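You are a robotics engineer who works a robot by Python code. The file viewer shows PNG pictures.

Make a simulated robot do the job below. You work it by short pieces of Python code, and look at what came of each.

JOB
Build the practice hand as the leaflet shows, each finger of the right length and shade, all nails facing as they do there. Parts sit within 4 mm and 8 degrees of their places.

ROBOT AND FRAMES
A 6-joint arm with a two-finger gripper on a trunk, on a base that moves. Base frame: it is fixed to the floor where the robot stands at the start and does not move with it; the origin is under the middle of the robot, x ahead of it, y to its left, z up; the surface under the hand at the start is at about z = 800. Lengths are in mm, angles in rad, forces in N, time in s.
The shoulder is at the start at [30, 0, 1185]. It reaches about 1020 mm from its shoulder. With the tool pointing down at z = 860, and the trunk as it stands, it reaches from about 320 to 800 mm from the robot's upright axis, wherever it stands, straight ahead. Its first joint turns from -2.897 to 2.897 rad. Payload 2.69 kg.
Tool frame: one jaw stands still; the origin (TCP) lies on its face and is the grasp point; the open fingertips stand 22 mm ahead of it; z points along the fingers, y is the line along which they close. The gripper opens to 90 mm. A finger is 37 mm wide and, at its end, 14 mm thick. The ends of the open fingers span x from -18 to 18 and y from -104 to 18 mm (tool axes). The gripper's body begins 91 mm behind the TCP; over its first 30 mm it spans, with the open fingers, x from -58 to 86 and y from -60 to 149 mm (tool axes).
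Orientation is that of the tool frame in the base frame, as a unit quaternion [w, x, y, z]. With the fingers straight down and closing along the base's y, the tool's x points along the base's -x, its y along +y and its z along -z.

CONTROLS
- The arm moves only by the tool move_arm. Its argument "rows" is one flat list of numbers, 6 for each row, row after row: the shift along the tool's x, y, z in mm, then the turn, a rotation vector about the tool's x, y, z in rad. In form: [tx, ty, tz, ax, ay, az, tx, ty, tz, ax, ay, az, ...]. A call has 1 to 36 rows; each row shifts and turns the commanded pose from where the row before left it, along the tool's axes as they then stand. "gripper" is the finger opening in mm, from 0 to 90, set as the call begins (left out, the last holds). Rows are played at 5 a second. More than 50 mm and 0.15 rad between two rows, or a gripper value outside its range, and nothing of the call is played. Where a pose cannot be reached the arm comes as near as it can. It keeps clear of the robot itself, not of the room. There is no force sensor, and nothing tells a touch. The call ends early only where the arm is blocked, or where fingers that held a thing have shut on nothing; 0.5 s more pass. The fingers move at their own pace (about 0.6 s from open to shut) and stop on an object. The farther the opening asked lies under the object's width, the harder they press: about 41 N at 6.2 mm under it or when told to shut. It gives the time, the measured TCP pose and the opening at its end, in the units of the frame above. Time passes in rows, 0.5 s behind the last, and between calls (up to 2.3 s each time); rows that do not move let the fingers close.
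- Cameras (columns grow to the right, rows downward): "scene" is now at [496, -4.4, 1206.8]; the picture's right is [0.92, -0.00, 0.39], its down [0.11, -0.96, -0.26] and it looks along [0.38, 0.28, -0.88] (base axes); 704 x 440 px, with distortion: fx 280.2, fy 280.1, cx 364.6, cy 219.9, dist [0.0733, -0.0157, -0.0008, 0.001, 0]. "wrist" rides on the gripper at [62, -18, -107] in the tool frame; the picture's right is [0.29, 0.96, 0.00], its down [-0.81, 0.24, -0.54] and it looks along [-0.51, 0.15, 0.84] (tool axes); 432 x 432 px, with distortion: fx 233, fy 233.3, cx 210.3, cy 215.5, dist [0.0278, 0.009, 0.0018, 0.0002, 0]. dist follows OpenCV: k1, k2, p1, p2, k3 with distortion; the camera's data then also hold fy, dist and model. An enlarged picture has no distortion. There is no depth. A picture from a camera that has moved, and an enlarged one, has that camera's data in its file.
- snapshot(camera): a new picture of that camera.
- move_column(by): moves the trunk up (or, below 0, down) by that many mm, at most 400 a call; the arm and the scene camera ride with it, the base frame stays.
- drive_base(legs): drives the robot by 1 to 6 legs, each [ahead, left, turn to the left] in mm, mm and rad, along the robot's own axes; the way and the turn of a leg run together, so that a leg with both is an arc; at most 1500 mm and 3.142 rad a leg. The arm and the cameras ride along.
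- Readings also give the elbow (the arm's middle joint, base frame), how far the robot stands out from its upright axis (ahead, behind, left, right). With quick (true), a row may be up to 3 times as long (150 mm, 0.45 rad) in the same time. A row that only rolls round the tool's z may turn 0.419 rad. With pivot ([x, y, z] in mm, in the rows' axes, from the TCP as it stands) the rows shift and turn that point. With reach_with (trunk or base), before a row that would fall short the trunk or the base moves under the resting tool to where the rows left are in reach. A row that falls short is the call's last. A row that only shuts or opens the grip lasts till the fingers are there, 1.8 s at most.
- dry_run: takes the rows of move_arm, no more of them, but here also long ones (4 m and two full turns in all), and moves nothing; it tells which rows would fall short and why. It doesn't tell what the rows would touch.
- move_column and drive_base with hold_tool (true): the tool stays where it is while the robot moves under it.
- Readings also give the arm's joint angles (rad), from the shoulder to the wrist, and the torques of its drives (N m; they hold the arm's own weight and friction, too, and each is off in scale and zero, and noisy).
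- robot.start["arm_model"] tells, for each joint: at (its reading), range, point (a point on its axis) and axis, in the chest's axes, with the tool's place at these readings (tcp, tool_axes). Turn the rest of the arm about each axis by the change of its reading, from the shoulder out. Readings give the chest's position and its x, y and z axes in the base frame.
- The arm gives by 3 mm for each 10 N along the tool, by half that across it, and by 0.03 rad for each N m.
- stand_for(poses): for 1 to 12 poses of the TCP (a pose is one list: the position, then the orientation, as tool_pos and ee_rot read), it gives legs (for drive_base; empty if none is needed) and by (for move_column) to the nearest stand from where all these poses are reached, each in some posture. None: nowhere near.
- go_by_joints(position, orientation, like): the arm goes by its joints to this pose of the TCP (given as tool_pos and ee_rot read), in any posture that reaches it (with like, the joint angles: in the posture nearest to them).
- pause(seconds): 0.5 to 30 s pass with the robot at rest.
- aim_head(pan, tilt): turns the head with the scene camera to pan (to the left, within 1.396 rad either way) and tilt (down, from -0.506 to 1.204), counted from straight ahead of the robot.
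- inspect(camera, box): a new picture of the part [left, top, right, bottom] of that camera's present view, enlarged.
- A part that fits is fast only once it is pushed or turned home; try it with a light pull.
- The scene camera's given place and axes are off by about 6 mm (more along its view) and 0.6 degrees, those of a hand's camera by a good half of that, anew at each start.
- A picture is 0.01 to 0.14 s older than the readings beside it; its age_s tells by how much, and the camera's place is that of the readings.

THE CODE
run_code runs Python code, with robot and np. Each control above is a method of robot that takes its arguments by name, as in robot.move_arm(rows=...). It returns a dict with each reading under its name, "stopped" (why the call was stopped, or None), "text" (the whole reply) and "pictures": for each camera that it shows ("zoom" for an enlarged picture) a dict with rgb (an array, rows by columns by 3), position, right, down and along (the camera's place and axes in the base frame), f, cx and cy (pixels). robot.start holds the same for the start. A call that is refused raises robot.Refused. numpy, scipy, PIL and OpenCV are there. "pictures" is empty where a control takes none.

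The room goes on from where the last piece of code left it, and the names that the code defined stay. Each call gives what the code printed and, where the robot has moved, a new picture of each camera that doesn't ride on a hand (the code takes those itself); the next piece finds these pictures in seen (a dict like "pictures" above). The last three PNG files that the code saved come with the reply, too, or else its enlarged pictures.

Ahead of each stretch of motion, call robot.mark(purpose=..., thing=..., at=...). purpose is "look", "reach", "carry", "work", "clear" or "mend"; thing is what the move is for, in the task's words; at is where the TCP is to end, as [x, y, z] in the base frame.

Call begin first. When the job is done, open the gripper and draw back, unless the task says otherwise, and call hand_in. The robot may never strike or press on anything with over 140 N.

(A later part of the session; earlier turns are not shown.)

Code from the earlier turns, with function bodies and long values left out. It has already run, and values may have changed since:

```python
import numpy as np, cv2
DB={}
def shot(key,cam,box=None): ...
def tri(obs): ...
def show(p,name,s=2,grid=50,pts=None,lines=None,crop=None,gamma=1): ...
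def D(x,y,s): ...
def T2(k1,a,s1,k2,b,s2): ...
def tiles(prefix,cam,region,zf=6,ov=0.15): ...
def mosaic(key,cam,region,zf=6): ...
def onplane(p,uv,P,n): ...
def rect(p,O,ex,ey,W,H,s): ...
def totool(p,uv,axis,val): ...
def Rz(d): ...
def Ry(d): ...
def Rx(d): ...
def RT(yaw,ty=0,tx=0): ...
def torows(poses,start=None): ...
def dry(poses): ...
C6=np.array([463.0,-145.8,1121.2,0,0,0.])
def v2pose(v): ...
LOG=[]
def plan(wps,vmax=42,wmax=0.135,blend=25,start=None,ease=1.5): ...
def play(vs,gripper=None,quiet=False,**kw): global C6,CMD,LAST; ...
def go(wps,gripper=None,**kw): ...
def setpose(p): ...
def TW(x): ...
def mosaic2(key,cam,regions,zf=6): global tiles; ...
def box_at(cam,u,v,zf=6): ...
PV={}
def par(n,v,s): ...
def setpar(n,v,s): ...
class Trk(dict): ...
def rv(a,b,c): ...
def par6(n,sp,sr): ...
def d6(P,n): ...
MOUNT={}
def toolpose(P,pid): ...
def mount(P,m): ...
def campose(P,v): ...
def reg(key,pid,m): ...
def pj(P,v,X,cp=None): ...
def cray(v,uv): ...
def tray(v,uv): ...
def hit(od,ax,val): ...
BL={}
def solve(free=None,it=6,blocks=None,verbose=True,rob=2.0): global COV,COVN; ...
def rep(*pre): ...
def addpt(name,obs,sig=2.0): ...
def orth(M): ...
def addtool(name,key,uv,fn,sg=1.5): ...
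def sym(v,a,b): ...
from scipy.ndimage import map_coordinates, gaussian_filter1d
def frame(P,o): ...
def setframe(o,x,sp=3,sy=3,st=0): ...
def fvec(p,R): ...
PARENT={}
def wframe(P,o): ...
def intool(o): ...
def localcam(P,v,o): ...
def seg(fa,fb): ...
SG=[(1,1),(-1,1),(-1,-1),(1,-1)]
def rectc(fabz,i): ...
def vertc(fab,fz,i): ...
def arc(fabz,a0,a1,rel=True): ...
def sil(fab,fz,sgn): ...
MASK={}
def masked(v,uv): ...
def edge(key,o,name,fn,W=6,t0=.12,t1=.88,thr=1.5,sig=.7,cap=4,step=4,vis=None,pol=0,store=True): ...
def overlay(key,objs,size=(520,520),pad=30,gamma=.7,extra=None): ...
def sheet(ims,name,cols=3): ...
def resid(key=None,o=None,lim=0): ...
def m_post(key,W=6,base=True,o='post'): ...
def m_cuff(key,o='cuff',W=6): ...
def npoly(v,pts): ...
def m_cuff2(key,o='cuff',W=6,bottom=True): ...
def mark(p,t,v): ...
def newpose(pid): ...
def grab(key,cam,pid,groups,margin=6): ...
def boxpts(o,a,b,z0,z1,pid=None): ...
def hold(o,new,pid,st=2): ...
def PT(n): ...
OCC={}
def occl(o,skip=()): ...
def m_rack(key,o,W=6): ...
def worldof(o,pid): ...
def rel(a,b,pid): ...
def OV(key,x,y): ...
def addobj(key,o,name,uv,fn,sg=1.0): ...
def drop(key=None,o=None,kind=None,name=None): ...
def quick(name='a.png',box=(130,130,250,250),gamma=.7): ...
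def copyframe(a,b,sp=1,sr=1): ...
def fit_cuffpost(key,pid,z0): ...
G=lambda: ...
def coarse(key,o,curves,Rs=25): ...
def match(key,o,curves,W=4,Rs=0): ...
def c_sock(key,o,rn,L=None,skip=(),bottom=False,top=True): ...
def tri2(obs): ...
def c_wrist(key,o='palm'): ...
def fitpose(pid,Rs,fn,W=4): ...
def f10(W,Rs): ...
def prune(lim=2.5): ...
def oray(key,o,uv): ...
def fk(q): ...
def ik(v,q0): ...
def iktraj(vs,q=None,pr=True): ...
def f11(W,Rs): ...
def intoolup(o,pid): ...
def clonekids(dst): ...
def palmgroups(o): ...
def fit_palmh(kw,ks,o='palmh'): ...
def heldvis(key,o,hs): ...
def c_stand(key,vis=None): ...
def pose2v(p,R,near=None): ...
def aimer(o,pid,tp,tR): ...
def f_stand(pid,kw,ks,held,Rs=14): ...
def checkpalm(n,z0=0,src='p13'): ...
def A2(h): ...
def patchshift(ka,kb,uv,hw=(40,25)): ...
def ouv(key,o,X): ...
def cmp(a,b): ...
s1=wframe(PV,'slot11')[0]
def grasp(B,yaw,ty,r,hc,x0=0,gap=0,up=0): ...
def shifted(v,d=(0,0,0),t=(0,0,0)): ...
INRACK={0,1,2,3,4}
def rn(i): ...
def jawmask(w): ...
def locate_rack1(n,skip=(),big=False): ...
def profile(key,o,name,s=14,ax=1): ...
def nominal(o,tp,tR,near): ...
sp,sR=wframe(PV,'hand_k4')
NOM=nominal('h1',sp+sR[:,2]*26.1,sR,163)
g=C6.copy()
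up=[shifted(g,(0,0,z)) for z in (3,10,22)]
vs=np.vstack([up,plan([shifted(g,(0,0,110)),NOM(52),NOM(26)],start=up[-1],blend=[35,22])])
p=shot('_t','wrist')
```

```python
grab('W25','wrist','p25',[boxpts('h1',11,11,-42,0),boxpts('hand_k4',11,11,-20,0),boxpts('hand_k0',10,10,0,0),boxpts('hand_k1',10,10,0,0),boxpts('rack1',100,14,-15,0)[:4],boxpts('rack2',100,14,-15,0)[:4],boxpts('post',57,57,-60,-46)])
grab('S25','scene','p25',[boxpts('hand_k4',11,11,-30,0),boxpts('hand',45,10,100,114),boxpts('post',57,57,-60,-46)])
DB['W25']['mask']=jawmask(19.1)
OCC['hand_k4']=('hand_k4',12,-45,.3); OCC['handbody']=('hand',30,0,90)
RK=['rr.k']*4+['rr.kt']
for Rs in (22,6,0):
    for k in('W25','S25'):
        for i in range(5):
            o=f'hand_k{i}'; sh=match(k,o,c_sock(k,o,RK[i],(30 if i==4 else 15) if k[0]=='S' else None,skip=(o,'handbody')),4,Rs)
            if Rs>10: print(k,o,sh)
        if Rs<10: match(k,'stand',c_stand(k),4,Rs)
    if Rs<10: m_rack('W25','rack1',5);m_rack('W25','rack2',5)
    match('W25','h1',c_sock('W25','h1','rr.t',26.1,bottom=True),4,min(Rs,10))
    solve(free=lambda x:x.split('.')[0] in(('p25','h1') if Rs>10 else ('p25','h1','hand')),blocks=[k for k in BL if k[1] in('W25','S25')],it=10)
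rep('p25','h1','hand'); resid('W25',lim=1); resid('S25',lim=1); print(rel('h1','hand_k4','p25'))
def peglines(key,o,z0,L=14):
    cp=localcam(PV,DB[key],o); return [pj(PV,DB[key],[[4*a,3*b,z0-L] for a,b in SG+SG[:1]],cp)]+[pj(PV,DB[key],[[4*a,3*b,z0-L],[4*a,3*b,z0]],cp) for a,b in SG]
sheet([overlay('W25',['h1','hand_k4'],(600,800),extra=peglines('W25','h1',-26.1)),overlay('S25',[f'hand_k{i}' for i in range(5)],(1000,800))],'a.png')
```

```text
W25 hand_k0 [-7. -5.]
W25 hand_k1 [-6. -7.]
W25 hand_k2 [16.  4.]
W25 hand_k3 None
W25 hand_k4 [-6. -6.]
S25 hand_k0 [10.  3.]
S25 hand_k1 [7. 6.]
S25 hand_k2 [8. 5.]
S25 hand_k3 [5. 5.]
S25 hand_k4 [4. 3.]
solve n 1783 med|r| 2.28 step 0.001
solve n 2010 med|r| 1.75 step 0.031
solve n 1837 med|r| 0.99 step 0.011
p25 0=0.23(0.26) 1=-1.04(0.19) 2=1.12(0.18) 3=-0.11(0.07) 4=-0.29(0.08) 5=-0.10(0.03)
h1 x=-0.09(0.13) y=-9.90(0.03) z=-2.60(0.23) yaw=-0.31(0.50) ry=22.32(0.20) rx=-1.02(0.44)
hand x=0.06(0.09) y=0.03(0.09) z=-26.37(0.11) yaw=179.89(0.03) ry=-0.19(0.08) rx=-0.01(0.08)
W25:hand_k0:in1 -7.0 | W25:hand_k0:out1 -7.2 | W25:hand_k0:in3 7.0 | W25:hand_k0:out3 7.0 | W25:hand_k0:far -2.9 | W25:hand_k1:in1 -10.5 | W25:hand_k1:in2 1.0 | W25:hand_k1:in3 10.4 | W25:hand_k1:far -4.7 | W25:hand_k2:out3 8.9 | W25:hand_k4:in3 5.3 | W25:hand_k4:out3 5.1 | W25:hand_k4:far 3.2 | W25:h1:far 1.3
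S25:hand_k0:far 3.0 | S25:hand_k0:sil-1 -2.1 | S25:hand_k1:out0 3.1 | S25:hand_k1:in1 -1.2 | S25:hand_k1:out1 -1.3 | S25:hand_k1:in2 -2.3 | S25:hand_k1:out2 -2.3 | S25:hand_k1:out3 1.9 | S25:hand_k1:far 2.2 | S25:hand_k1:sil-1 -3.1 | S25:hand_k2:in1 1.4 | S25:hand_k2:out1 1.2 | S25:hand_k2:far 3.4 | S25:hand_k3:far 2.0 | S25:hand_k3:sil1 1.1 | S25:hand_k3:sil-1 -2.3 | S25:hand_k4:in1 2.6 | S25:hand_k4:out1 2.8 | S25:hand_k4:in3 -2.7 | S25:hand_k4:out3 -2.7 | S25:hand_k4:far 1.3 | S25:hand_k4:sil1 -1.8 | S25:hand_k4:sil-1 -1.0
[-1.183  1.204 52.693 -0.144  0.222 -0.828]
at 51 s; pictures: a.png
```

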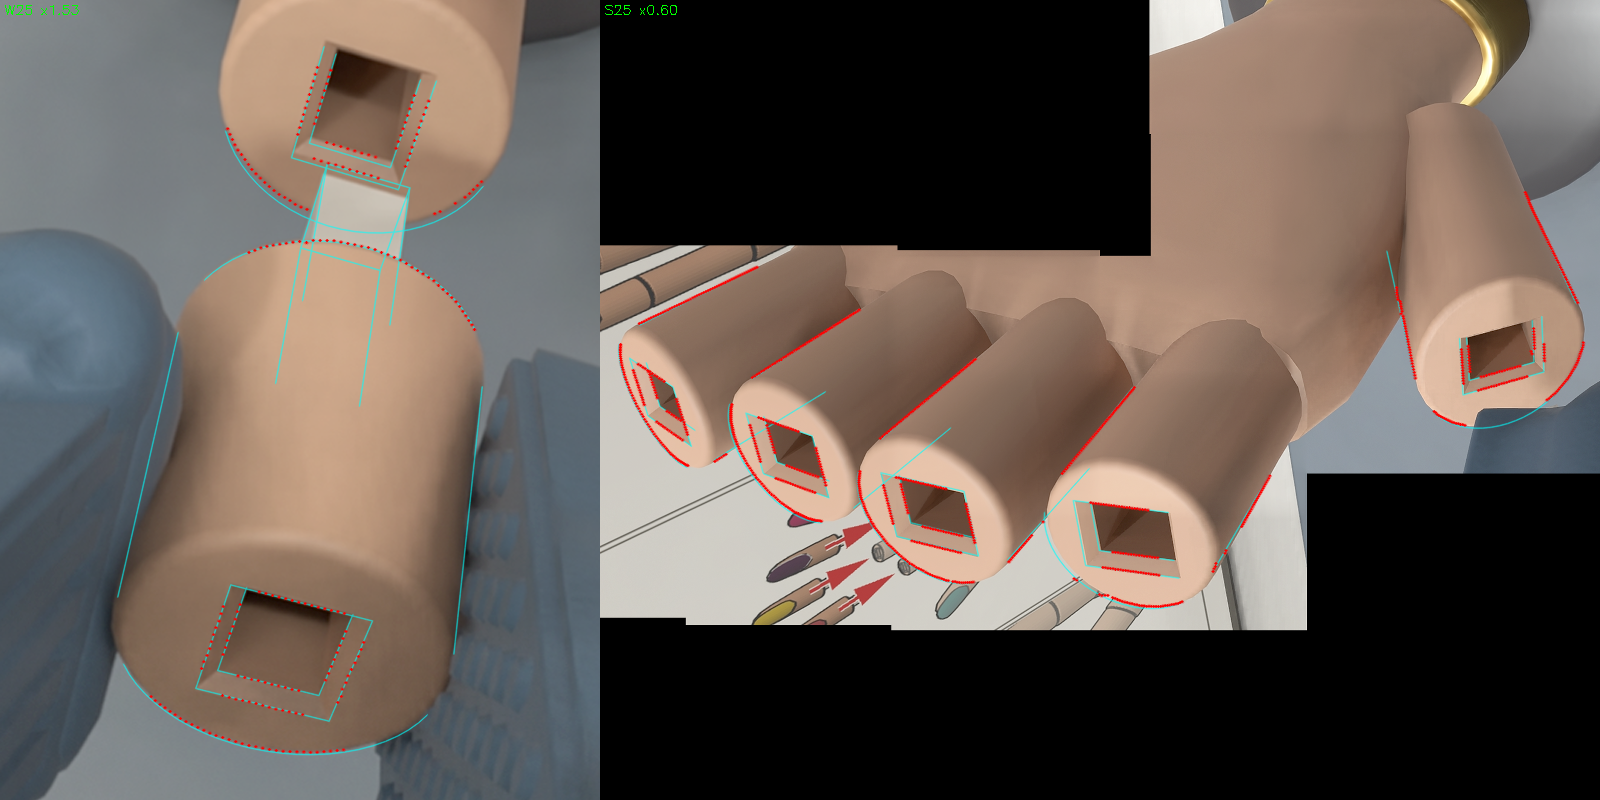

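```python
DB['W25a']=DB['W25'];DB['S25a']=DB['S25']; drop('W25');drop('S25')
grab('W25','wrist','p25',[boxpts('h1',11,11,-42,0),boxpts('hand_k4',11,11,-20,0),boxpts('hand_k0',10,10,0,0),boxpts('hand_k1',10,10,0,0),boxpts('rack1',100,14,-15,0)[:4],boxpts('rack2',100,14,-15,0)[:4],boxpts('post',57,57,-60,-46)])
grab('S25','scene','p25',[boxpts('hand_k4',11,11,-30,0),boxpts('hand',45,10,100,114),boxpts('post',57,57,-60,-46),TW([[-16,9,22],[16,9,22]])])
DB['W25']['mask']=jawmask(19.1)
for k in 'WS':
    for o in('hand_k4','hand_k0'): print(k,o,patchshift(k+'25a',k+'25',ouv(k+'25a',o,[0,0,0]),(50,50)))
def tuv(key,X): v=DB[key]; return pj(PV,v,X,mount(PV,v['m']))[0]
def jawcheck(key):
    v=DB[key]; out=[]
    for X in([16,8.9,22],[0,13.7,22],[-16,8.9,22]):
        uv=tuv(key,X); M=np.array([[2.,0,100-2*uv[0]],[0,2,70-2*uv[1]]]); im=cv2.warpAffine(v['rgb'],M,(200,140),flags=cv2.INTER_CUBIC); im=(255*(im/255)**.6).astype(np.uint8); cv2.drawMarker(im,(100,70),(255,0,0),0,30); cv2.putText(im,key,(2,12),0,.4,(0,255,0)); out.append(im)
    return np.hstack(out)
sheet([jawcheck(k) for k in('S1c','S3','S10','S23','S24','S25')],'a.png',2)
print([(l['time'],l['head pan, tilt']) for _,l in LOG])
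```

```text
W hand_k4 (array([0.111, 0.099], dtype=float32), 0.9989514541398621)
W hand_k0 (array([-0.012,  0.002], dtype=float32), 0.9996993780141875)
S hand_k4 (array([-0.129, -0.121], dtype=float32), 0.998298752285736)
S hand_k0 (array([-0.081,  0.01 ], dtype=float32), 0.9996335475134226)
[(2.1, [-0.407, -0.286]), (6.8, [0.0, 0.272]), (7.6, [0.0, 0.272]), (11.0, [0.0, 0.272]), (12.1, [0.0, 0.272]), (13.6, [0.0, 0.272]), (14.2, [0.0, 0.272]), (15.1, [0.0, 0.272]), (17.3, [0.0, 0.272]), (18.0, [0.0, 0.272]), (18.6, [0.0, 0.272]), (19.4, [0.0, 0.272]), (22.9, [0.0, 0.272]), (24.1, [0.0, 0.272]), (25.2, [0.0, 0.272]), (28.6, [0.0, 0.272]), (29.9, [0.0, 0.272]), (31.2, [0.0, 0.272]), (32.6, [0.0, 0.272]), (33.5, [0.0, 0.272]), (34.0, [0.0, 0.272]), (36.5, [0.0, 0.272]), (37.5, [0.0, 0.272]), (38.3, [0.0, 0.272]), (40.0, [0.0, 0.272]), (40.9, [0.0, 0.272]), (44.8, [0.0, 0.272]), (45.2, [0.0, 0.272]), (46.5, [0.0, 0.272]), (50.8, [0.0, 0.272])]
at 51 s; pictures: a.png
```

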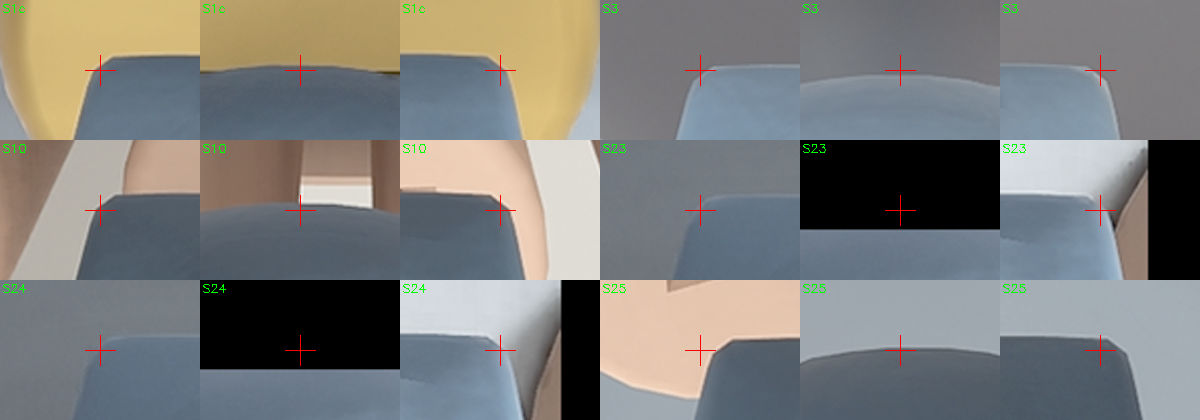

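```python
PIV=np.array([-2.5,87,-156.])
def mount(P,m):
    b=m.split('@')[0]; t,r=d6(P,b); p,R=MOUNT[b]; p,R=p+t,R@r
    if '@' in m:
        pid=m.split('@')[1]; M=rv(P[pid+'.ht'],P[pid+'.hp'],0); return PIV+M@(p-PIV),M@R
    return p,R
def masked(v,uv):
    n=(uv-[v['cx'],v['cy']])/v['f']; out=np.zeros(len(uv),bool)
    if v.get('nomask'): return out
    for poly in MASK.get(v['m'].split('@')[0],[])+v.get('mask',[]): out|=np.array([cv2.pointPolygonTest(poly,(float(a),float(b)),False)>=0 for a,b in n])
    return out
# outline of the fixed jaw in the reference picture
v=DB['S10']; B=v['rgb'].astype(np.float32); dmap=cv2.GaussianBlur(B[...,0]-B[...,2],(0,0),1)
def snap(p,n):
    s=np.arange(-10,10.01,.25); G=np.array(p)+s[:,None]*np.array(n); I=np.stack([map_coordinates(B[...,c],[G[:,1],G[:,0]],order=1) for c in range(3)],1)
    g=np.linalg.norm(gaussian_filter1d(I,4,axis=0,order=1),axis=1); return G[g.argmax()]
c0=np.array([1661,1446]); JC=[]
for pts,n,deg in [([(x,780) for x in range(145,230,6)],(0,1),1),([(x,782) for x in range(590,680,6)],(0,1),1),([(x,716+(x-412)**2/330) for x in range(355,470,6)],(0,1),2),([(126-(y-795)*.25,y) for y in range(800,870,6)],(1,0),1),([(696+(y-795)*.165,y) for y in range(800,870,6)],(1,0),1)]:
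    Q=np.array([snap(c0+p,n) for p in pts]); t=np.linspace(0,1,len(Q)); Xc=np.array([hit(tray(v,q),2,22) for q in Q]); c,R=mount(PV,'mc'); Xc=(Xc-c)@R
    JC.append(np.polyfit(t,Xc,deg))
PARENT['T']='tool'; setframe('T',[0,0,0],0,0,0)
def jc(co):
    def f(P,c,t): p,R=mount(P,'mc'); return p+(np.vander(t,len(co))@co)@R.T
    return f
def headfit(key):
    v=DB[key]; pid=v['pid']; v['m']='mc@'+pid; setpar(pid+'.hp',0,.15);setpar(pid+'.ht',0,.15); v['nomask']=True
    for Rs in(14,0):
        if match(key,'T',[(f'j{i}',jc(co),dict(t0=0,t1=1,thr=.8)) for i,co in enumerate(JC)],3,Rs) is None: print('no jaw',key); break
        solve(free=lambda n:n in(pid+'.hp',pid+'.ht'),blocks=[k for k in BL if k[1]==key and k[2]=='T'],verbose=False,rob=50 if Rs else 2)
    v['nomask']=False; return round(PV[pid+'.hp'],3),round(PV[pid+'.ht'],3)
for k in('S1c','S3','S10','S11','S12','S13','S23','S24','S25'): print(k,headfit(k))
for k in('S12','W12','S13','W13'): 
    for o in [o for o in PARENT if o.startswith('palmh')]: drop(k,o)
drop('W24');drop('S24')
# let the assembled palm share the socket places with the measured one
ALIAS={f'hand_k{i}':f'kn{i}' for i in range(5)}
def frame(P,o):
    o=ALIAS.get(o,o); return np.array([P[o+'.x'],P[o+'.y'],P[o+'.z']]),rv(0,0,P[o+'.yaw'])@rv(0,P[o+'.ry'],0)@rv(P[o+'.rx'],0,0)
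for Rs in (16,6,0):
    for k in('W25','S25'):
        for i in range(5):
            if k=='W25' and i in(2,3): continue
            o=f'hand_k{i}'; match(k,o,c_sock(k,o,RK[i],(30 if i==4 else 15) if k[0]=='S' else None,skip=(o,'handbody')),4,Rs)
        if Rs<10: match(k,'stand',c_stand(k),4,Rs)
    if Rs<10: m_rack('W25','rack1',5);m_rack('W25','rack2',5)
    DB['W25']['nomask']=True; match('W25','h1',c_sock('W25','h1','rr.t',26.1,bottom=True),4,min(Rs,10)); DB['W25']['nomask']=False
    if Rs>10: solve(free=lambda x:x.split('.')[0] in('p25','h1'),blocks=[k for k in BL if k[1] in('W25','S25')],it=10,rob=10)
    else: solve(it=3)
prune(); solve(it=3)
rep('p25','h1','hand','mw','mc','kn0','kn4'); print(PV['wrist.f'],PV['scene.f']); resid('W25',lim=1); resid('S25',lim=1); print(rel('h1','hand_k4','p25'))
sheet([overlay('W25',['h1','hand_k4'],(600,800),extra=peglines('W25','h1',-26.1)),overlay('S25',['hand_k4'],(600,800))],'a.png')
```

```text
S1c (np.float64(-0.027), np.float64(-0.02))
S3 (np.float64(-0.025), np.float64(-0.093))
S10 (np.float64(0.0), np.float64(-0.0))
no jaw S11
S11 (0.0, 0.0)
no jaw S12
S12 (0.0, 0.0)
no jaw S13
S13 (0.0, 0.0)
S23 (np.float64(-0.025), np.float64(-0.031))
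S24 (np.float64(-0.027), np.float64(-0.029))
S25 (np.float64(0.164), np.float64(-0.041))
solve n 1943 med|r| 1.04 step 0.0
solve n 14997 med|r| 0.3 step 0.139
solve n 14999 med|r| 0.3 step 0.01
solve n 14775 med|r| 0.29 step 0.004
p25 0=0.45(0.41) 1=-1.53(0.49) 2=1.56(0.33) 3=0.02(0.11) 4=-0.67(0.11) 5=-0.37(0.07) hp=0.16(0.00) ht=-0.04(0.01)
h1 x=-0.12(0.15) y=-9.88(0.25) z=-2.61(0.40) yaw=-0.39(0.50) ry=22.21(0.22) rx=-1.15(0.25)
hand x=0.28(0.12) y=-0.20(0.12) z=-26.35(0.15) yaw=180.33(0.13) ry=-0.38(0.10) rx=0.08(0.11)
mw 0=2.09(0.20) 1=-2.97(0.29) 2=-3.42(0.42) 3=-0.02(0.06) 4=0.02(0.08) 5=-0.13(0.09)
mc 0=-1.58(0.19) 1=-3.31(0.26) 2=7.32(0.38) 3=-0.04(0.06) 4=-0.60(0.07) 5=0.07(0.10)
kn0 x=33.55(0.09) y=0.00 z=109.64(0.17) yaw=0.00 ry=7.02(0.12) rx=0.00
kn4 x=61.10(0.12) y=-0.02(0.03) z=75.57(0.14) yaw=0.00 ry=36.15(0.10) rx=0.00
-0.001428641319127158 -0.00021545789682288872
W25:hand_k0:far -2.1 | W25:hand_k4:out3 -1.0 | W25:rack1:top2 -1.0 | W25:h1:far 1.1
S25:hand_k1:sil-1 -1.3 | S25:hand_k3:far 2.0 | S25:hand_k3:sil-1 -1.2
[-0.891  1.375 52.958 -0.244  0.045 -1.096]
at 51 s; pictures: a.png
```

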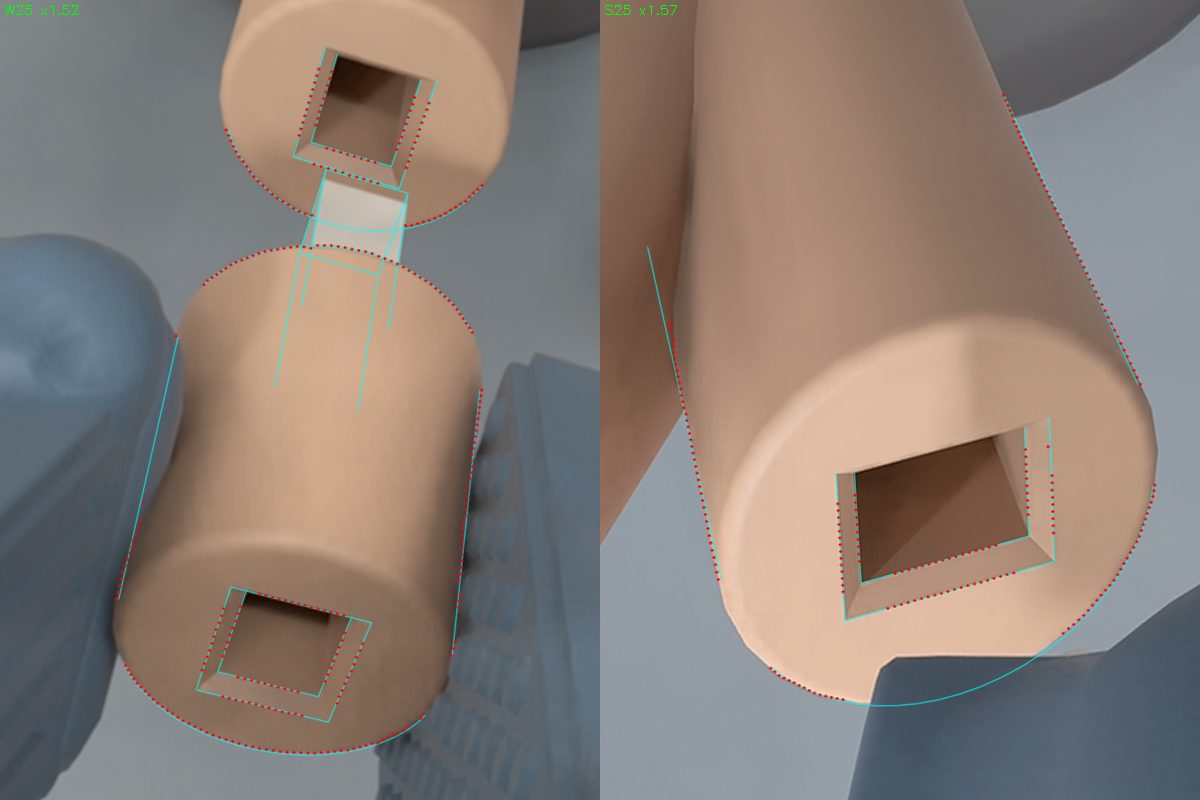

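```python
for k,n in (('hand',['x','y','z','yaw','ry','rx']),):
    for a,s in zip(n,[.3,.3,.1,.6,.4,.4]): setpar(f'{k}.{a}',PV[f'{k}.{a}'],s)
SOCK={f'hand_k{i}':(RK[i],30 if i==4 else 15) for i in range(5)}   # open sockets on the assembly
def c_heldseg(key,o,r,L,bottom=True):
    C=c_sock(key,o,r,L,bottom=bottom)
    def nonose(X,c):
        p,R=wframe(PV,o); Xt=p+X@R.T; return ~((Xt[:,1]<-12)&(Xt[:,2]>2)&(Xt[:,2]<32))
    for name,fn,kw in C:
        if name.startswith('sil'): kw['vis']=nonose
    return C
def look(n,held,curves,hocc,prev=None,z0=0,Rs0=22,socks=None,show_=True,extraS=(),freehand=True):
    pid,kw,ks=f'p{n}',f'W{n}',f'S{n}'; newpose(pid); socks=socks or list(SOCK)
    for i in range(6): setpar(f'{pid}.{i}',(PV[f'{prev}.{i}'] if prev else [0,0,.8,0,0,0][i])+(z0 if i==2 else 0),[1.2,1.2,2,.35,.35,.35][i])
    gs=[boxpts(o,11,11,-6,0) for o in socks]
    grab(kw,'wrist',pid,[boxpts(held,11,11,hocc[0][2]-16,hocc[0][3])]+gs+[boxpts('post',57,57,-60,-46)])
    grab(ks,'scene',pid,gs+[boxpts('post',57,57,-60,-46),TW([[-16,9,22],[16,9,22]])]+list(extraS))
    DB[kw]['mask']=jawmask(LAST['width']); headfit(ks)
    bl=lambda:[k for k in BL if k[1] in(kw,ks)]
    for Rs in (Rs0,6,0):
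        DB[kw]['nomask']=True; match(kw,held,curves(kw),4,min(Rs,10)); DB[kw]['nomask']=False
        if Rs<10: match(ks,held,curves(ks),4,0)
        for k in(kw,ks):
            for o in socks:
                C=c_sock(k,o,SOCK[o][0],SOCK[o][1] if k[0]=='S' else None,skip=(o,'handbody'))
                for _,_,kk in C: kk['vis']=heldvis2(k,o,hocc,(o,'handbody',PARENT[o]))
                match(k,o,C,4,Rs)
            if Rs<10: match(k,'stand',c_stand(k,heldvis2(k,'stand',hocc,())),4,Rs)
        fr=(pid,held) if Rs>10 or not freehand else (pid,held,'hand')+tuple(o for o in socks if o not in ALIAS)
        solve(free=lambda x:x.split('.')[0] in fr,blocks=bl(),it=10,verbose=not Rs,rob=5 if Rs>10 else 2)
    rep(pid,held,'hand'); resid(kw,lim=2.2); resid(ks,lim=2.2)
def heldvis2(key,o,hs,skip):
    v=DB[key]
    def vis(X,c):
        p,R=wframe(PV,o); t,S=toolpose(PV,v['pid']); Xt=(p+X@R.T-t)@S; ct=S.T@(p+R@c-t); ok=occl(o,skip)(X,c)
        for oo,r,z0,z1 in hs:
            q,S2=wframe(PV,oo); A=(Xt-q)@S2; C=S2.T@(ct-q); dd=C-A
            ta=(z0-A[:,2])/dd[:,2]; tb=(z1-A[:,2])/dd[:,2]; lo=np.maximum(np.minimum(ta,tb),0); hi=np.minimum(np.maximum(ta,tb),1)
            tt=np.clip(-(A[:,:2]*dd[:,:2]).sum(1)/(dd[:,:2]**2).sum(1),lo,hi)
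            ok&=~((hi>lo)&(np.linalg.norm(A[:,:2]+tt[:,None]*dd[:,:2],axis=1)<r))
        return ok
    return vis
def pegrel(held,sock,pid,z0):
    p,R=worldof(held,pid); q,S=worldof(sock,pid); r=rel(held,sock,pid)
    print('peg end',S.T@(p+R@[0,0,z0-14]-q),'shoulder',S.T@(p+R@[0,0,z0]-q),'angles',r[3:])
def segocc(o,r,L): return [(o,r+.8,-L-.5,.5),(o,5.5,-L-15,-L)]
sp,sR=wframe(PV,'hand_k4'); AIM=aimer('h1','p25',sp+sR[:,2]*26.1,sR)
play([AIM(h) for h in(23,19,17)])
cv1=lambda k:c_heldseg(k,'h1','rr.t',26.1)
look(26,'h1',cv1,segocc('h1',10.3,26.1),'p25'); pegrel('h1','hand_k4','p26',-26.1)
sheet([overlay('W26',['h1','hand_k4'],(500,600),extra=peglines('W26','h1',-26.1)),overlay('S26',['hand_k4','hand_k0'],(700,600))],'a.png')
```

```text
n 3 t 51.6 stopped None cmd [473.536  52.441 953.856 163.078  14.233  -1.065] meas-cmd [-2.036 -0.641  2.744] rot(deg,tool) [-0.12  -0.124  0.202] w 19.1
  q [-0.188, 0.482, 0.0, 2.302, -0.745, 0.195, -1.932] tau [0.95, -17.18, -0.65, -5.6, -0.32, -0.35, 0.19] chest [2.8, -0.6, 1184.3]
solve n 1864 med|r| 0.48 step 0.001
p26 0=-0.40(0.41) 1=-2.02(0.59) 2=2.66(0.27) 3=0.04(0.18) 4=-0.64(0.15) 5=-0.28(0.29) hp=0.16(0.00) ht=-0.05(0.00)
h1 x=-0.19(0.13) y=-9.87(0.03) z=-2.45(0.22) yaw=-0.33(0.49) ry=22.21(0.21) rx=-1.16(0.26)
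hand x=0.43(0.11) y=-0.26(0.13) z=-26.40(0.08) yaw=180.34(0.29) ry=-0.40(0.15) rx=0.04(0.19)
W26:hand_k2:out3 -2.2
S26:hand_k0:far 2.8 | S26:hand_k1:far 3.2 | S26:hand_k2:far 3.2
peg end [-0.097  0.615  4.507] shoulder [-0.084  0.611 18.507] angles [-0.029  0.053  0.015]
at 52 s; pictures: scene, a.png
```

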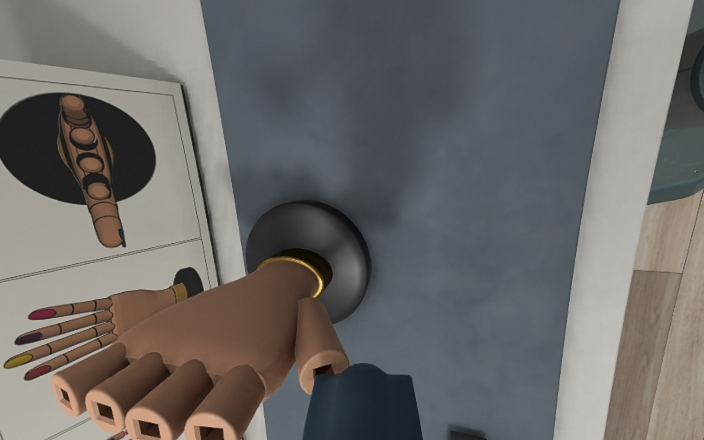

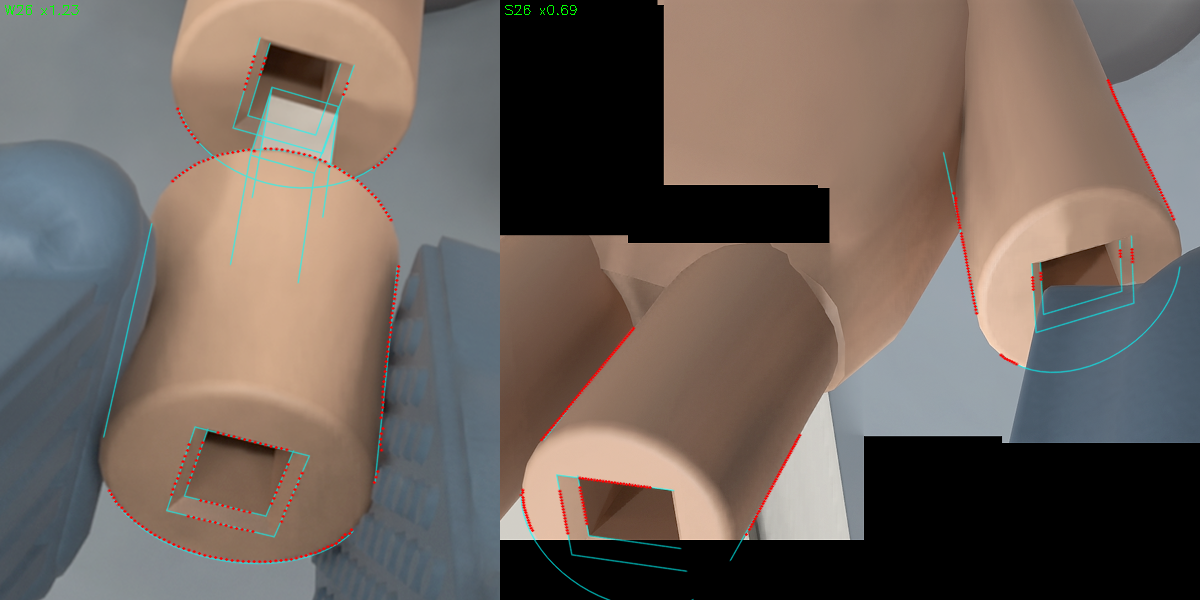

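```python
sp,sR=wframe(PV,'hand_k4'); AIM=aimer('h1','p26',sp+sR[:,2]*26.1,sR)
mark('work','thumb segment',AIM(0))
play([AIM(h) for h in(16.5,14.5,12.5,10,7.5)])
look(27,'h1',cv1,segocc('h1',10.3,26.1),'p26'); pegrel('h1','hand_k4','p27',-26.1)
sheet([overlay('W27',['h1','hand_k4'],(500,500)),overlay('S27',['hand_k4','hand_k0'],(600,500))],'a.png')
```

```text
n 5 t 52.8 stopped None cmd [479.827  51.199 944.889 163.112  14.18   -1.07 ] meas-cmd [-2.127 -0.299  1.611] rot(deg,tool) [-0.123 -0.071  0.235] w 19.1
  q [-0.182, 0.513, 0.0, 2.286, -0.792, 0.183, -1.89] tau [1.27, -18.36, -0.7, -4.72, -0.29, -0.25, 0.16] chest [2.9, -0.5, 1184.3]
solve n 1538 med|r| 0.59 step 0.001
p27 0=-0.68(0.38) 1=-2.36(0.56) 2=2.28(0.25) 3=0.06(0.18) 4=-0.59(0.15) 5=-0.16(0.29) hp=0.16(0.00) ht=-0.05(0.00)
h1 x=-0.10(0.13) y=-9.88(0.03) z=-2.65(0.22) yaw=-0.38(0.50) ry=22.14(0.21) rx=-1.13(0.26)
hand x=0.42(0.11) y=-0.10(0.15) z=-26.40(0.08) yaw=180.52(0.29) ry=-0.32(0.15) rx=-0.07(0.20)

S27:hand_k2:far 3.7 | S27:hand_k3:sil-1 -3.0
peg end [ 0.371  0.294 -6.867] shoulder [0.346 0.228 7.133] angles [-0.239 -0.098  0.272]
at 53 s; pictures: scene, a.png
```

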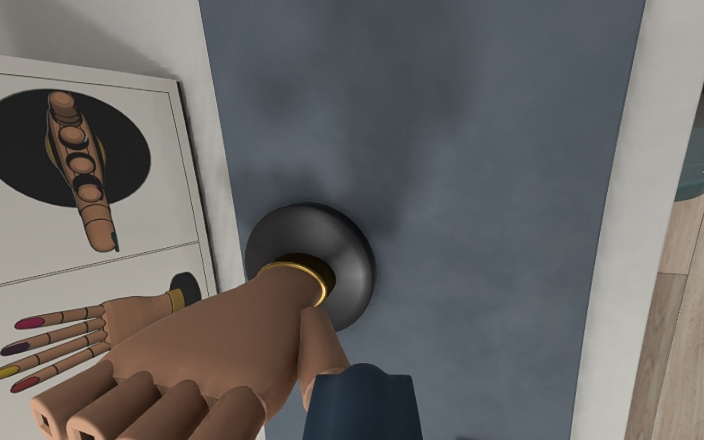

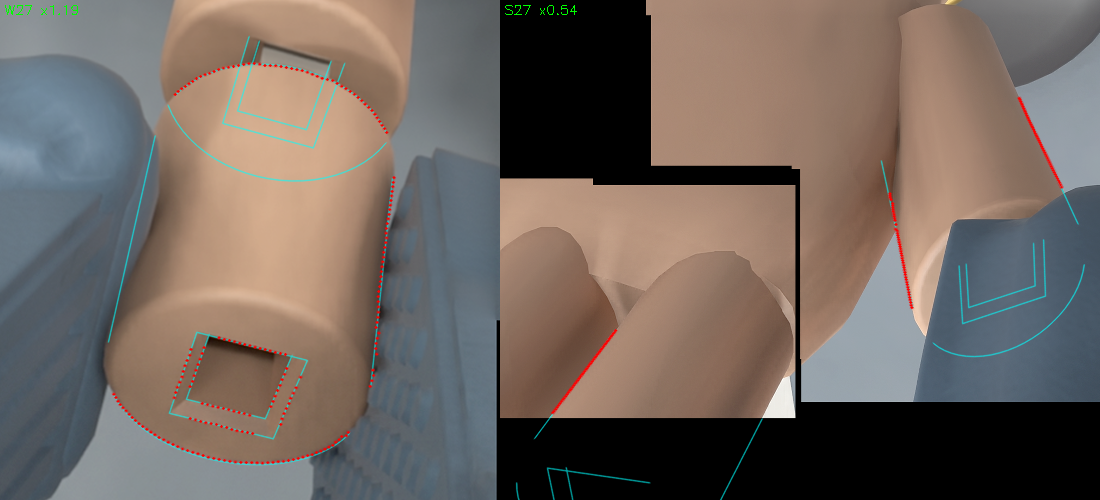

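```python
play([AIM(4,-.1,-.1),AIM(1,-.1,-.1),AIM(-2,.3,-.1),AIM(-4.5,.7,-.1)])
setpar('p27.0',PV['p27.0']-2,1)
look(28,'h1',cv1,segocc('h1',10.3,26.1),'p27',z0=4); pegrel('h1','hand_k4','p28',-26.1)
sheet([overlay('W28',['h1','hand_k4'],(500,500)),overlay('S28',['stand'],(600,500))],'a.png')
```

```text
n 4 t 53.8 stopped None cmd [486.029  49.456 934.74  163.112  14.18   -1.07 ] meas-cmd [-4.029  0.544  7.46 ] rot(deg,tool) [-0.106  0.042  0.238] w 18.9
  q [-0.178, 0.538, 0.0, 2.269, -0.831, 0.176, -1.855] tau [2.17, -14.55, -0.66, -6.95, -0.31, -0.76, 0.09] chest [0.7, 0.4, 1184.4]
solve n 1370 med|r| 0.62 step 0.001
p28 0=-2.44(0.36) 1=-1.66(0.53) 2=6.43(0.23) 3=0.24(0.18) 4=-0.43(0.15) 5=-0.22(0.29) hp=0.16(0.00) ht=-0.05(0.00)
h1 x=-0.41(0.13) y=-9.89(0.03) z=-2.06(0.23) yaw=-0.39(0.49) ry=22.48(0.21) rx=-1.29(0.27)
hand x=0.39(0.13) y=-0.09(0.16) z=-26.38(0.08) yaw=180.27(0.29) ry=-0.27(0.15) rx=-0.09(0.20)
W28:hand_k2:out3 -2.3

peg end [ -0.775  -0.004 -13.962] shoulder [-0.69   0.045  0.037] angles [-0.039  0.349 -0.203]
at 54 s; pictures: scene, a.png
```

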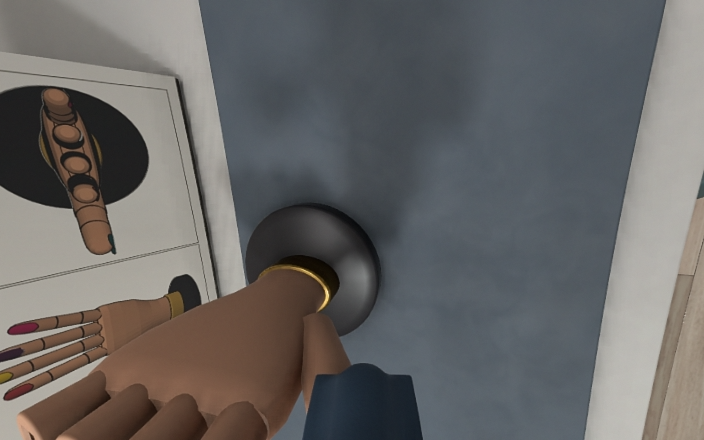

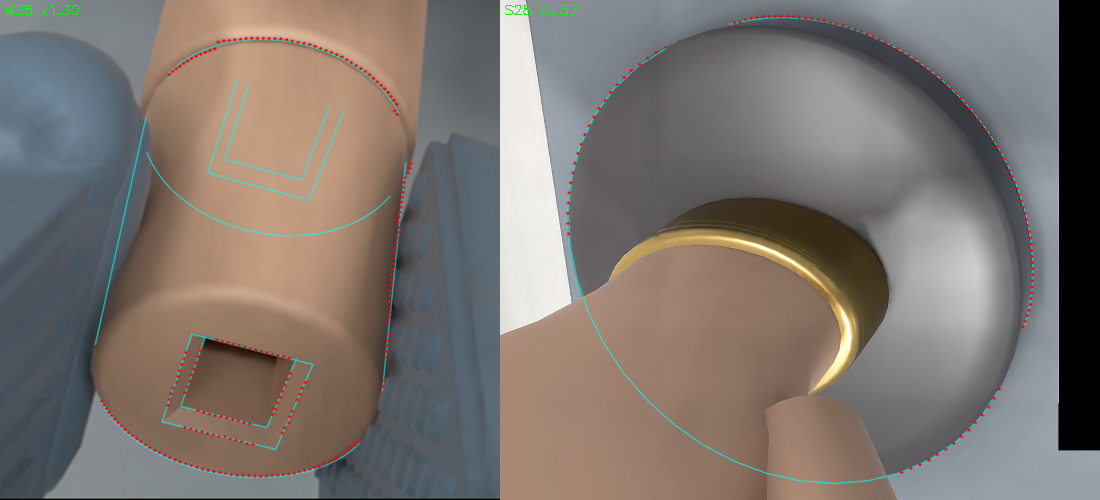

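```python
play([AIM(-1,0,-.1),AIM(2,-.1,-.1),AIM(2,-.1,-.1),AIM(2,-.1,-.1)])
setframe('h1',[-.12,-9.88,-2.6,-.38,22.2,-1.15],.5,1,1)
cv1n=lambda k:c_heldseg(k,'h1','rr.t',26.1,bottom=False)
look(29,'h1',cv1n,segocc('h1',10.3,26.1),'p26'); pegrel('h1','hand_k4','p29',-26.1)
sheet([overlay('W29',['h1','hand_k4'],(500,500)),overlay('S29',['stand'],(600,500))],'a.png')
```

```text
n 4 t 54.7 stopped None cmd [483.012  50.355 940.483 163.112  14.18   -1.07 ] meas-cmd [-1.612 -0.855  2.717] rot(deg,tool) [ 0.004 -0.085  0.137] w 19.2
  q [-0.178, 0.529, 0.0, 2.274, -0.81, 0.18, -1.874] tau [1.04, -18.64, -0.77, -5.07, -0.32, -0.22, 0.19] chest [3.5, 0.1, 1185.1]
solve n 1377 med|r| 0.61 step 0.001
p29 0=0.07(0.36) 1=-2.24(0.54) 2=1.86(0.23) 3=0.15(0.18) 4=-0.56(0.15) 5=-0.39(0.29) hp=0.17(0.00) ht=-0.05(0.00)
h1 x=-0.16(0.18) y=-9.89(0.03) z=-2.54(0.31) yaw=-0.44(0.46) ry=22.22(0.27) rx=-1.19(0.29)
hand x=0.24(0.13) y=0.04(0.15) z=-26.39(0.08) yaw=179.87(0.29) ry=-0.46(0.15) rx=-0.19(0.20)

S29:hand_k2:far 4.3
peg end [ -0.121   0.329 -13.124] shoulder [-0.085  0.383  0.876] angles [ 0.481  0.148 -0.22 ]
at 55 s; pictures: scene, a.png
```

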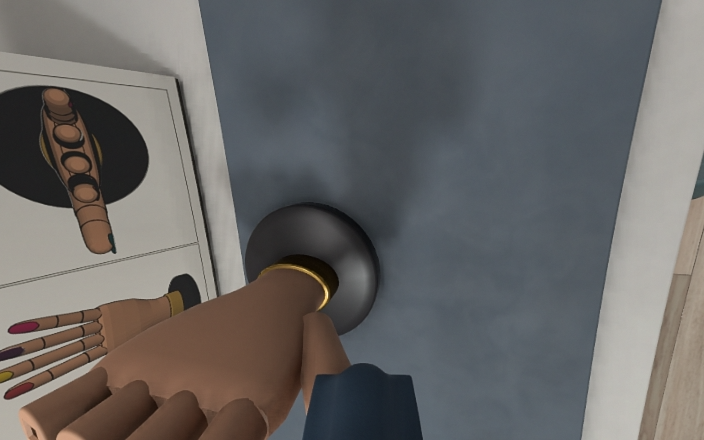

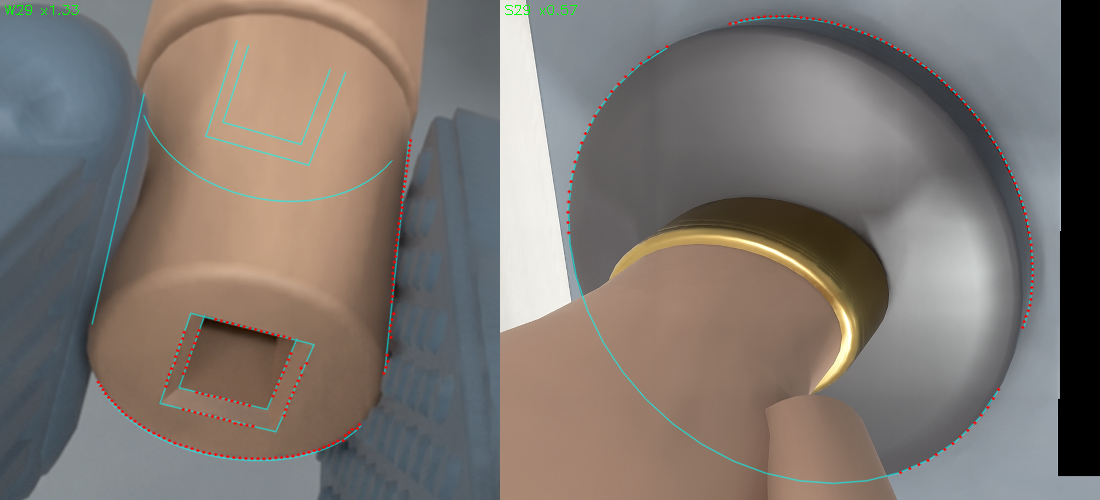

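```python
play([AIM(-.5,0,-.1),AIM(-2.5,.3,-.1)])
def seat(o,parent,L,r):
    PARENT[o]=parent; setframe(o,[0,0,L,0,0,0],0,0,0)
    for a,s in zip(['x','y','z','yaw','ry','rx'],[.4,.4,.1,1.5,.4,.4]): setpar(f'{o}.{a}',PV[f'{o}.{a}'],s)
    OCC[o]=(o,PV[r]+.8,-L,.3); SOCK.pop(parent,None); SOCK[o]=(r,L)
seat('a_thumb','hand_k4',26.1,'rr.t')
for k in list(BL):
    if k[0]=='e' and (k[1] in('W26','S26','W27','S27','W28','S28','W29','S29') or k[2]=='h1'): BL.pop(k)
def release_and_reach(AIM,hout,g,thing,nxt,zclear,opening=31,h0=0):
    a=shifted(AIM(h0+3),t=(0,1.6,0)); b=shifted(AIM(hout+14),t=(0,2,0))
    c=shifted(g,t=(0,2.5,0)); c[2]=zclear; d=shifted(g,(0,0,14),(0,2,0))
    m=(b+c)/2; m[2]=max(m[2],b[2]-12)
    vs=np.vstack([[a],plan([b,m,c,d],start=a,blend=[16,60,28]),shifted(g,(0,0,5),(0,1,0)),shifted(g,(0,0,1),(0,.2,0)),g]); iktraj(vs)
    mark('clear',thing,b); play([AIM(h0),AIM(h0)],gripper=opening,quiet=True)
    mark('reach',nxt,g); return play(vs)
slot=lambda r,i:wframe(PV,f'slot{r}{i}')[0]
g=grasp(slot(1,2),74.9,0,8.86,27,0,.5)
release_and_reach(AIM,32,g,'thumb segment','index finger segment',935)
locate_rack1(30); print(intoolup('slot12','p30'),intoolup('seg2','p30'))
quick(box=(110,110,290,290))
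```

```text
n 2 t 55.4 stopped None cmd [485.22   49.697 936.597 163.112  14.18   -1.07 ] meas-cmd [-3.42   0.903  4.803] rot(deg,tool) [0.037 0.14  0.143] w 19.2
  q [-0.178, 0.536, 0.0, 2.271, -0.834, 0.176, -1.85] tau [1.5, -16.02, -0.57, -5.39, -0.18, -0.35, 0.08] chest [1.9, 1.2, 1184.4]
19 end [-0.48  0.98  0.    1.53 -0.    0.63 -0.83] maxstep [0.05 0.07 0.   0.07 0.15 0.08 0.12] min|q6| 0.17 max|q5|,|q7| [0.83 1.96]
n 19 t 60.3 stopped None cmd [572.849 284.517 861.206  74.9     0.      0.   ] meas-cmd [-0.249  2.383  1.294] rot(deg,tool) [-0.161  0.021  0.014] w 31.0
  q [-0.485, 0.965, 0.0, 1.546, 0.003, 0.628, -0.824] tau [1.37, -27.32, -0.69, -7.77, -0.24, -0.08, 0.18] chest [4.7, 0.8, 1184.0]
solve n 1442 med|r| 0.52 step 0.002
p30 0=0.17(0.01) 1=0.56(0.01) 2=0.61(0.01) 3=-0.18(0.01) 4=-0.04(0.01) 5=0.16(0.00)
[ -0.588  -9.463 -38.082   0.166   0.038  -0.181] [-0.557 -9.337  2.09   0.246  0.055 -0.168]
at 60 s; pictures: scene, a.png
```

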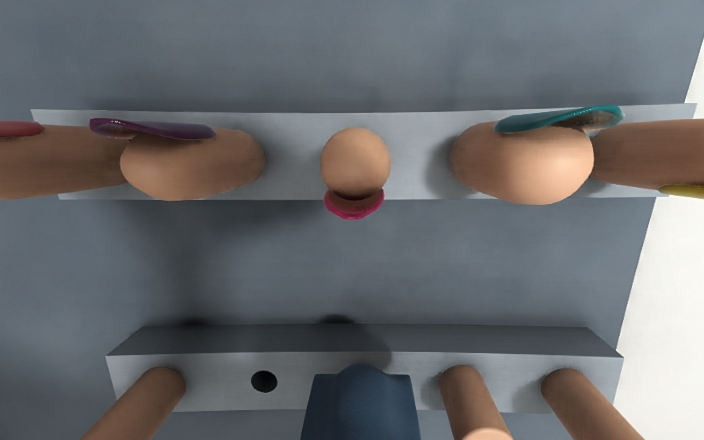

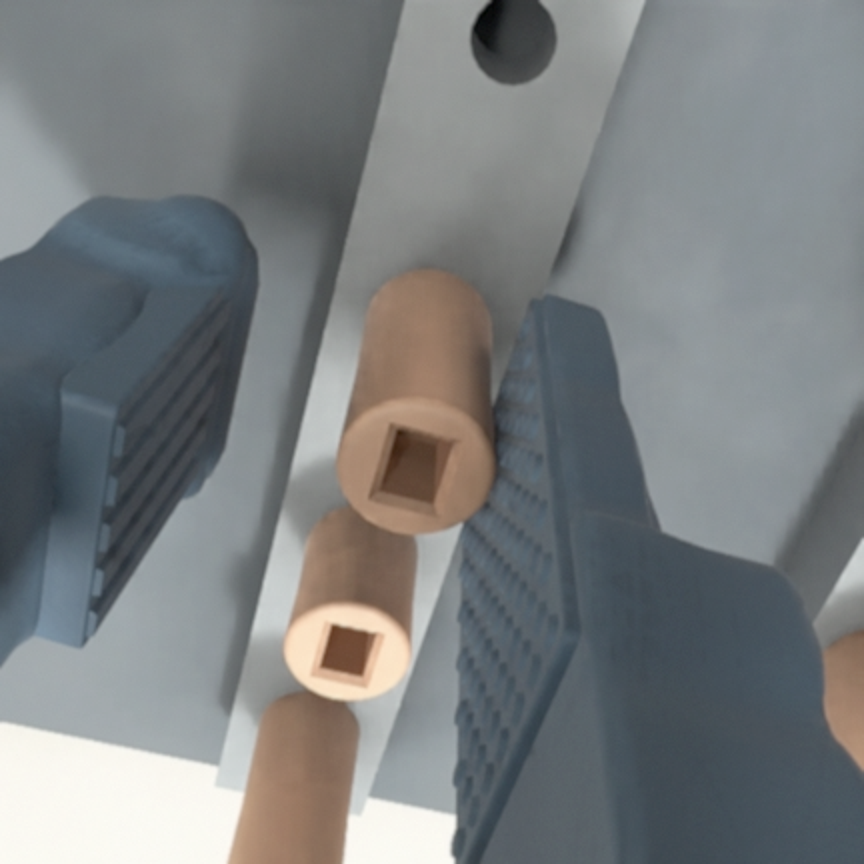

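```python
def carry(held,NOM,thing,hov=19,zlift=None,blend=(45,20)):
    g=C6.copy(); up=[shifted(g,(0,0,z)) for z in (3,10,22)]; top=NOM(hov+26)
    c=g.copy(); c[2]=zlift or top[2]-25
    vs=np.vstack([up,plan([c,top,NOM(hov+4)],start=up[-1],blend=list(blend)),NOM(hov+1),NOM(hov)]); iktraj(vs)
    mark('carry',thing,NOM(0)); return play(vs)
def pickseg(i,pid):
    r=play([C6],gripper=12); assert 15<r['width']<19
    o=f'h{i}'; x=intoolup(f'seg{i}',pid); x[1]=-8.5; x[5]=-1; PARENT[o]='toolup'; setframe(o,x,.7,2,1); setpar(o+'.z',x[2],.4)
    INRACK.discard(i); OCC.pop(f'seg{i}'); return o
def target(sock,L,flip=False):
    sp,sR=wframe(PV,sock); return sp+sR[:,2]*L,sR@Rz(180 if flip else 0)
def lookseg(n,o,L,sock,prev=None,z0=0,bottom=True):
    look(n,o,lambda k:c_heldseg(k,o,'rr.f',L,bottom),segocc(o,8.9,L),prev,z0,extraS=[boxpts(o,9,9,-L-15,-L)]); pegrel(o,sock,f'p{n}',-L)
    sheet([overlay(f'W{n}',[o,sock],(500,560),extra=peglines(f'W{n}',o,-L)),overlay(f'S{n}',[sock],(620,560),extra=peglines(f'S{n}',o,-L))],'a.png')
drop('W30');drop('S30')
o=pickseg(2,'p30')
carry(o,nominal(o,*target('hand_k0',40.1),163),'index finger segment')
lookseg(31,o,40.1,'hand_k0')
```

```text
n 1 t 61.2 stopped None cmd [572.849 284.517 861.206  74.9     0.      0.   ] meas-cmd [-0.349  2.783  1.294] rot(deg,tool) [-0.23   0.112  0.014] w 16.5
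  q [-0.485, 0.967, 0.0, 1.543, 0.002, 0.634, -0.82] tau [0.85, -27.44, -0.65, -7.38, -0.27, -0.05, 0.19] chest [4.7, 0.8, 1184.0]
20 end [-0.1   0.47  0.    2.06 -0.12  0.51 -2.64] maxstep [0.05 0.07 0.   0.05 0.02 0.07 0.19] min|q6| 0.51 max|q5|,|q7| [0.12 2.64]
n 20 t 65.5 stopped None cmd [ 519.039   38.755 1008.358  162.746    6.513   -0.784] meas-cmd [-1.039  0.045  2.242] rot(deg,tool) [ 0.091 -0.376 -0.013] w 16.5
  q [-0.105, 0.457, 0.0, 2.07, -0.106, 0.518, -2.644] tau [1.54, -19.3, -0.69, -7.22, -0.26, -0.4, 0.23] chest [3.5, 1.7, 1183.7]
solve n 1800 med|r| 0.44 step 0.001
p31 0=0.15(0.60) 1=-1.09(0.47) 2=0.93(0.16) 3=0.16(0.15) 4=-0.65(0.15) 5=-0.23(0.30) hp=0.13(0.00) ht=-0.04(0.00)
h2 x=-0.73(0.11) y=-8.45(0.03) z=2.88(0.18) yaw=0.25(0.41) ry=-0.04(0.13) rx=-1.39(0.08)
hand x=0.26(0.12) y=-0.44(0.24) z=-26.37(0.09) yaw=179.45(0.30) ry=-0.24(0.15) rx=0.29(0.20)


peg end [-0.464  1.239  6.739] shoulder [-0.7    1.497 20.735] angles [ 0.593 -0.958 -1.067]
at 66 s; pictures: scene, a.png
```

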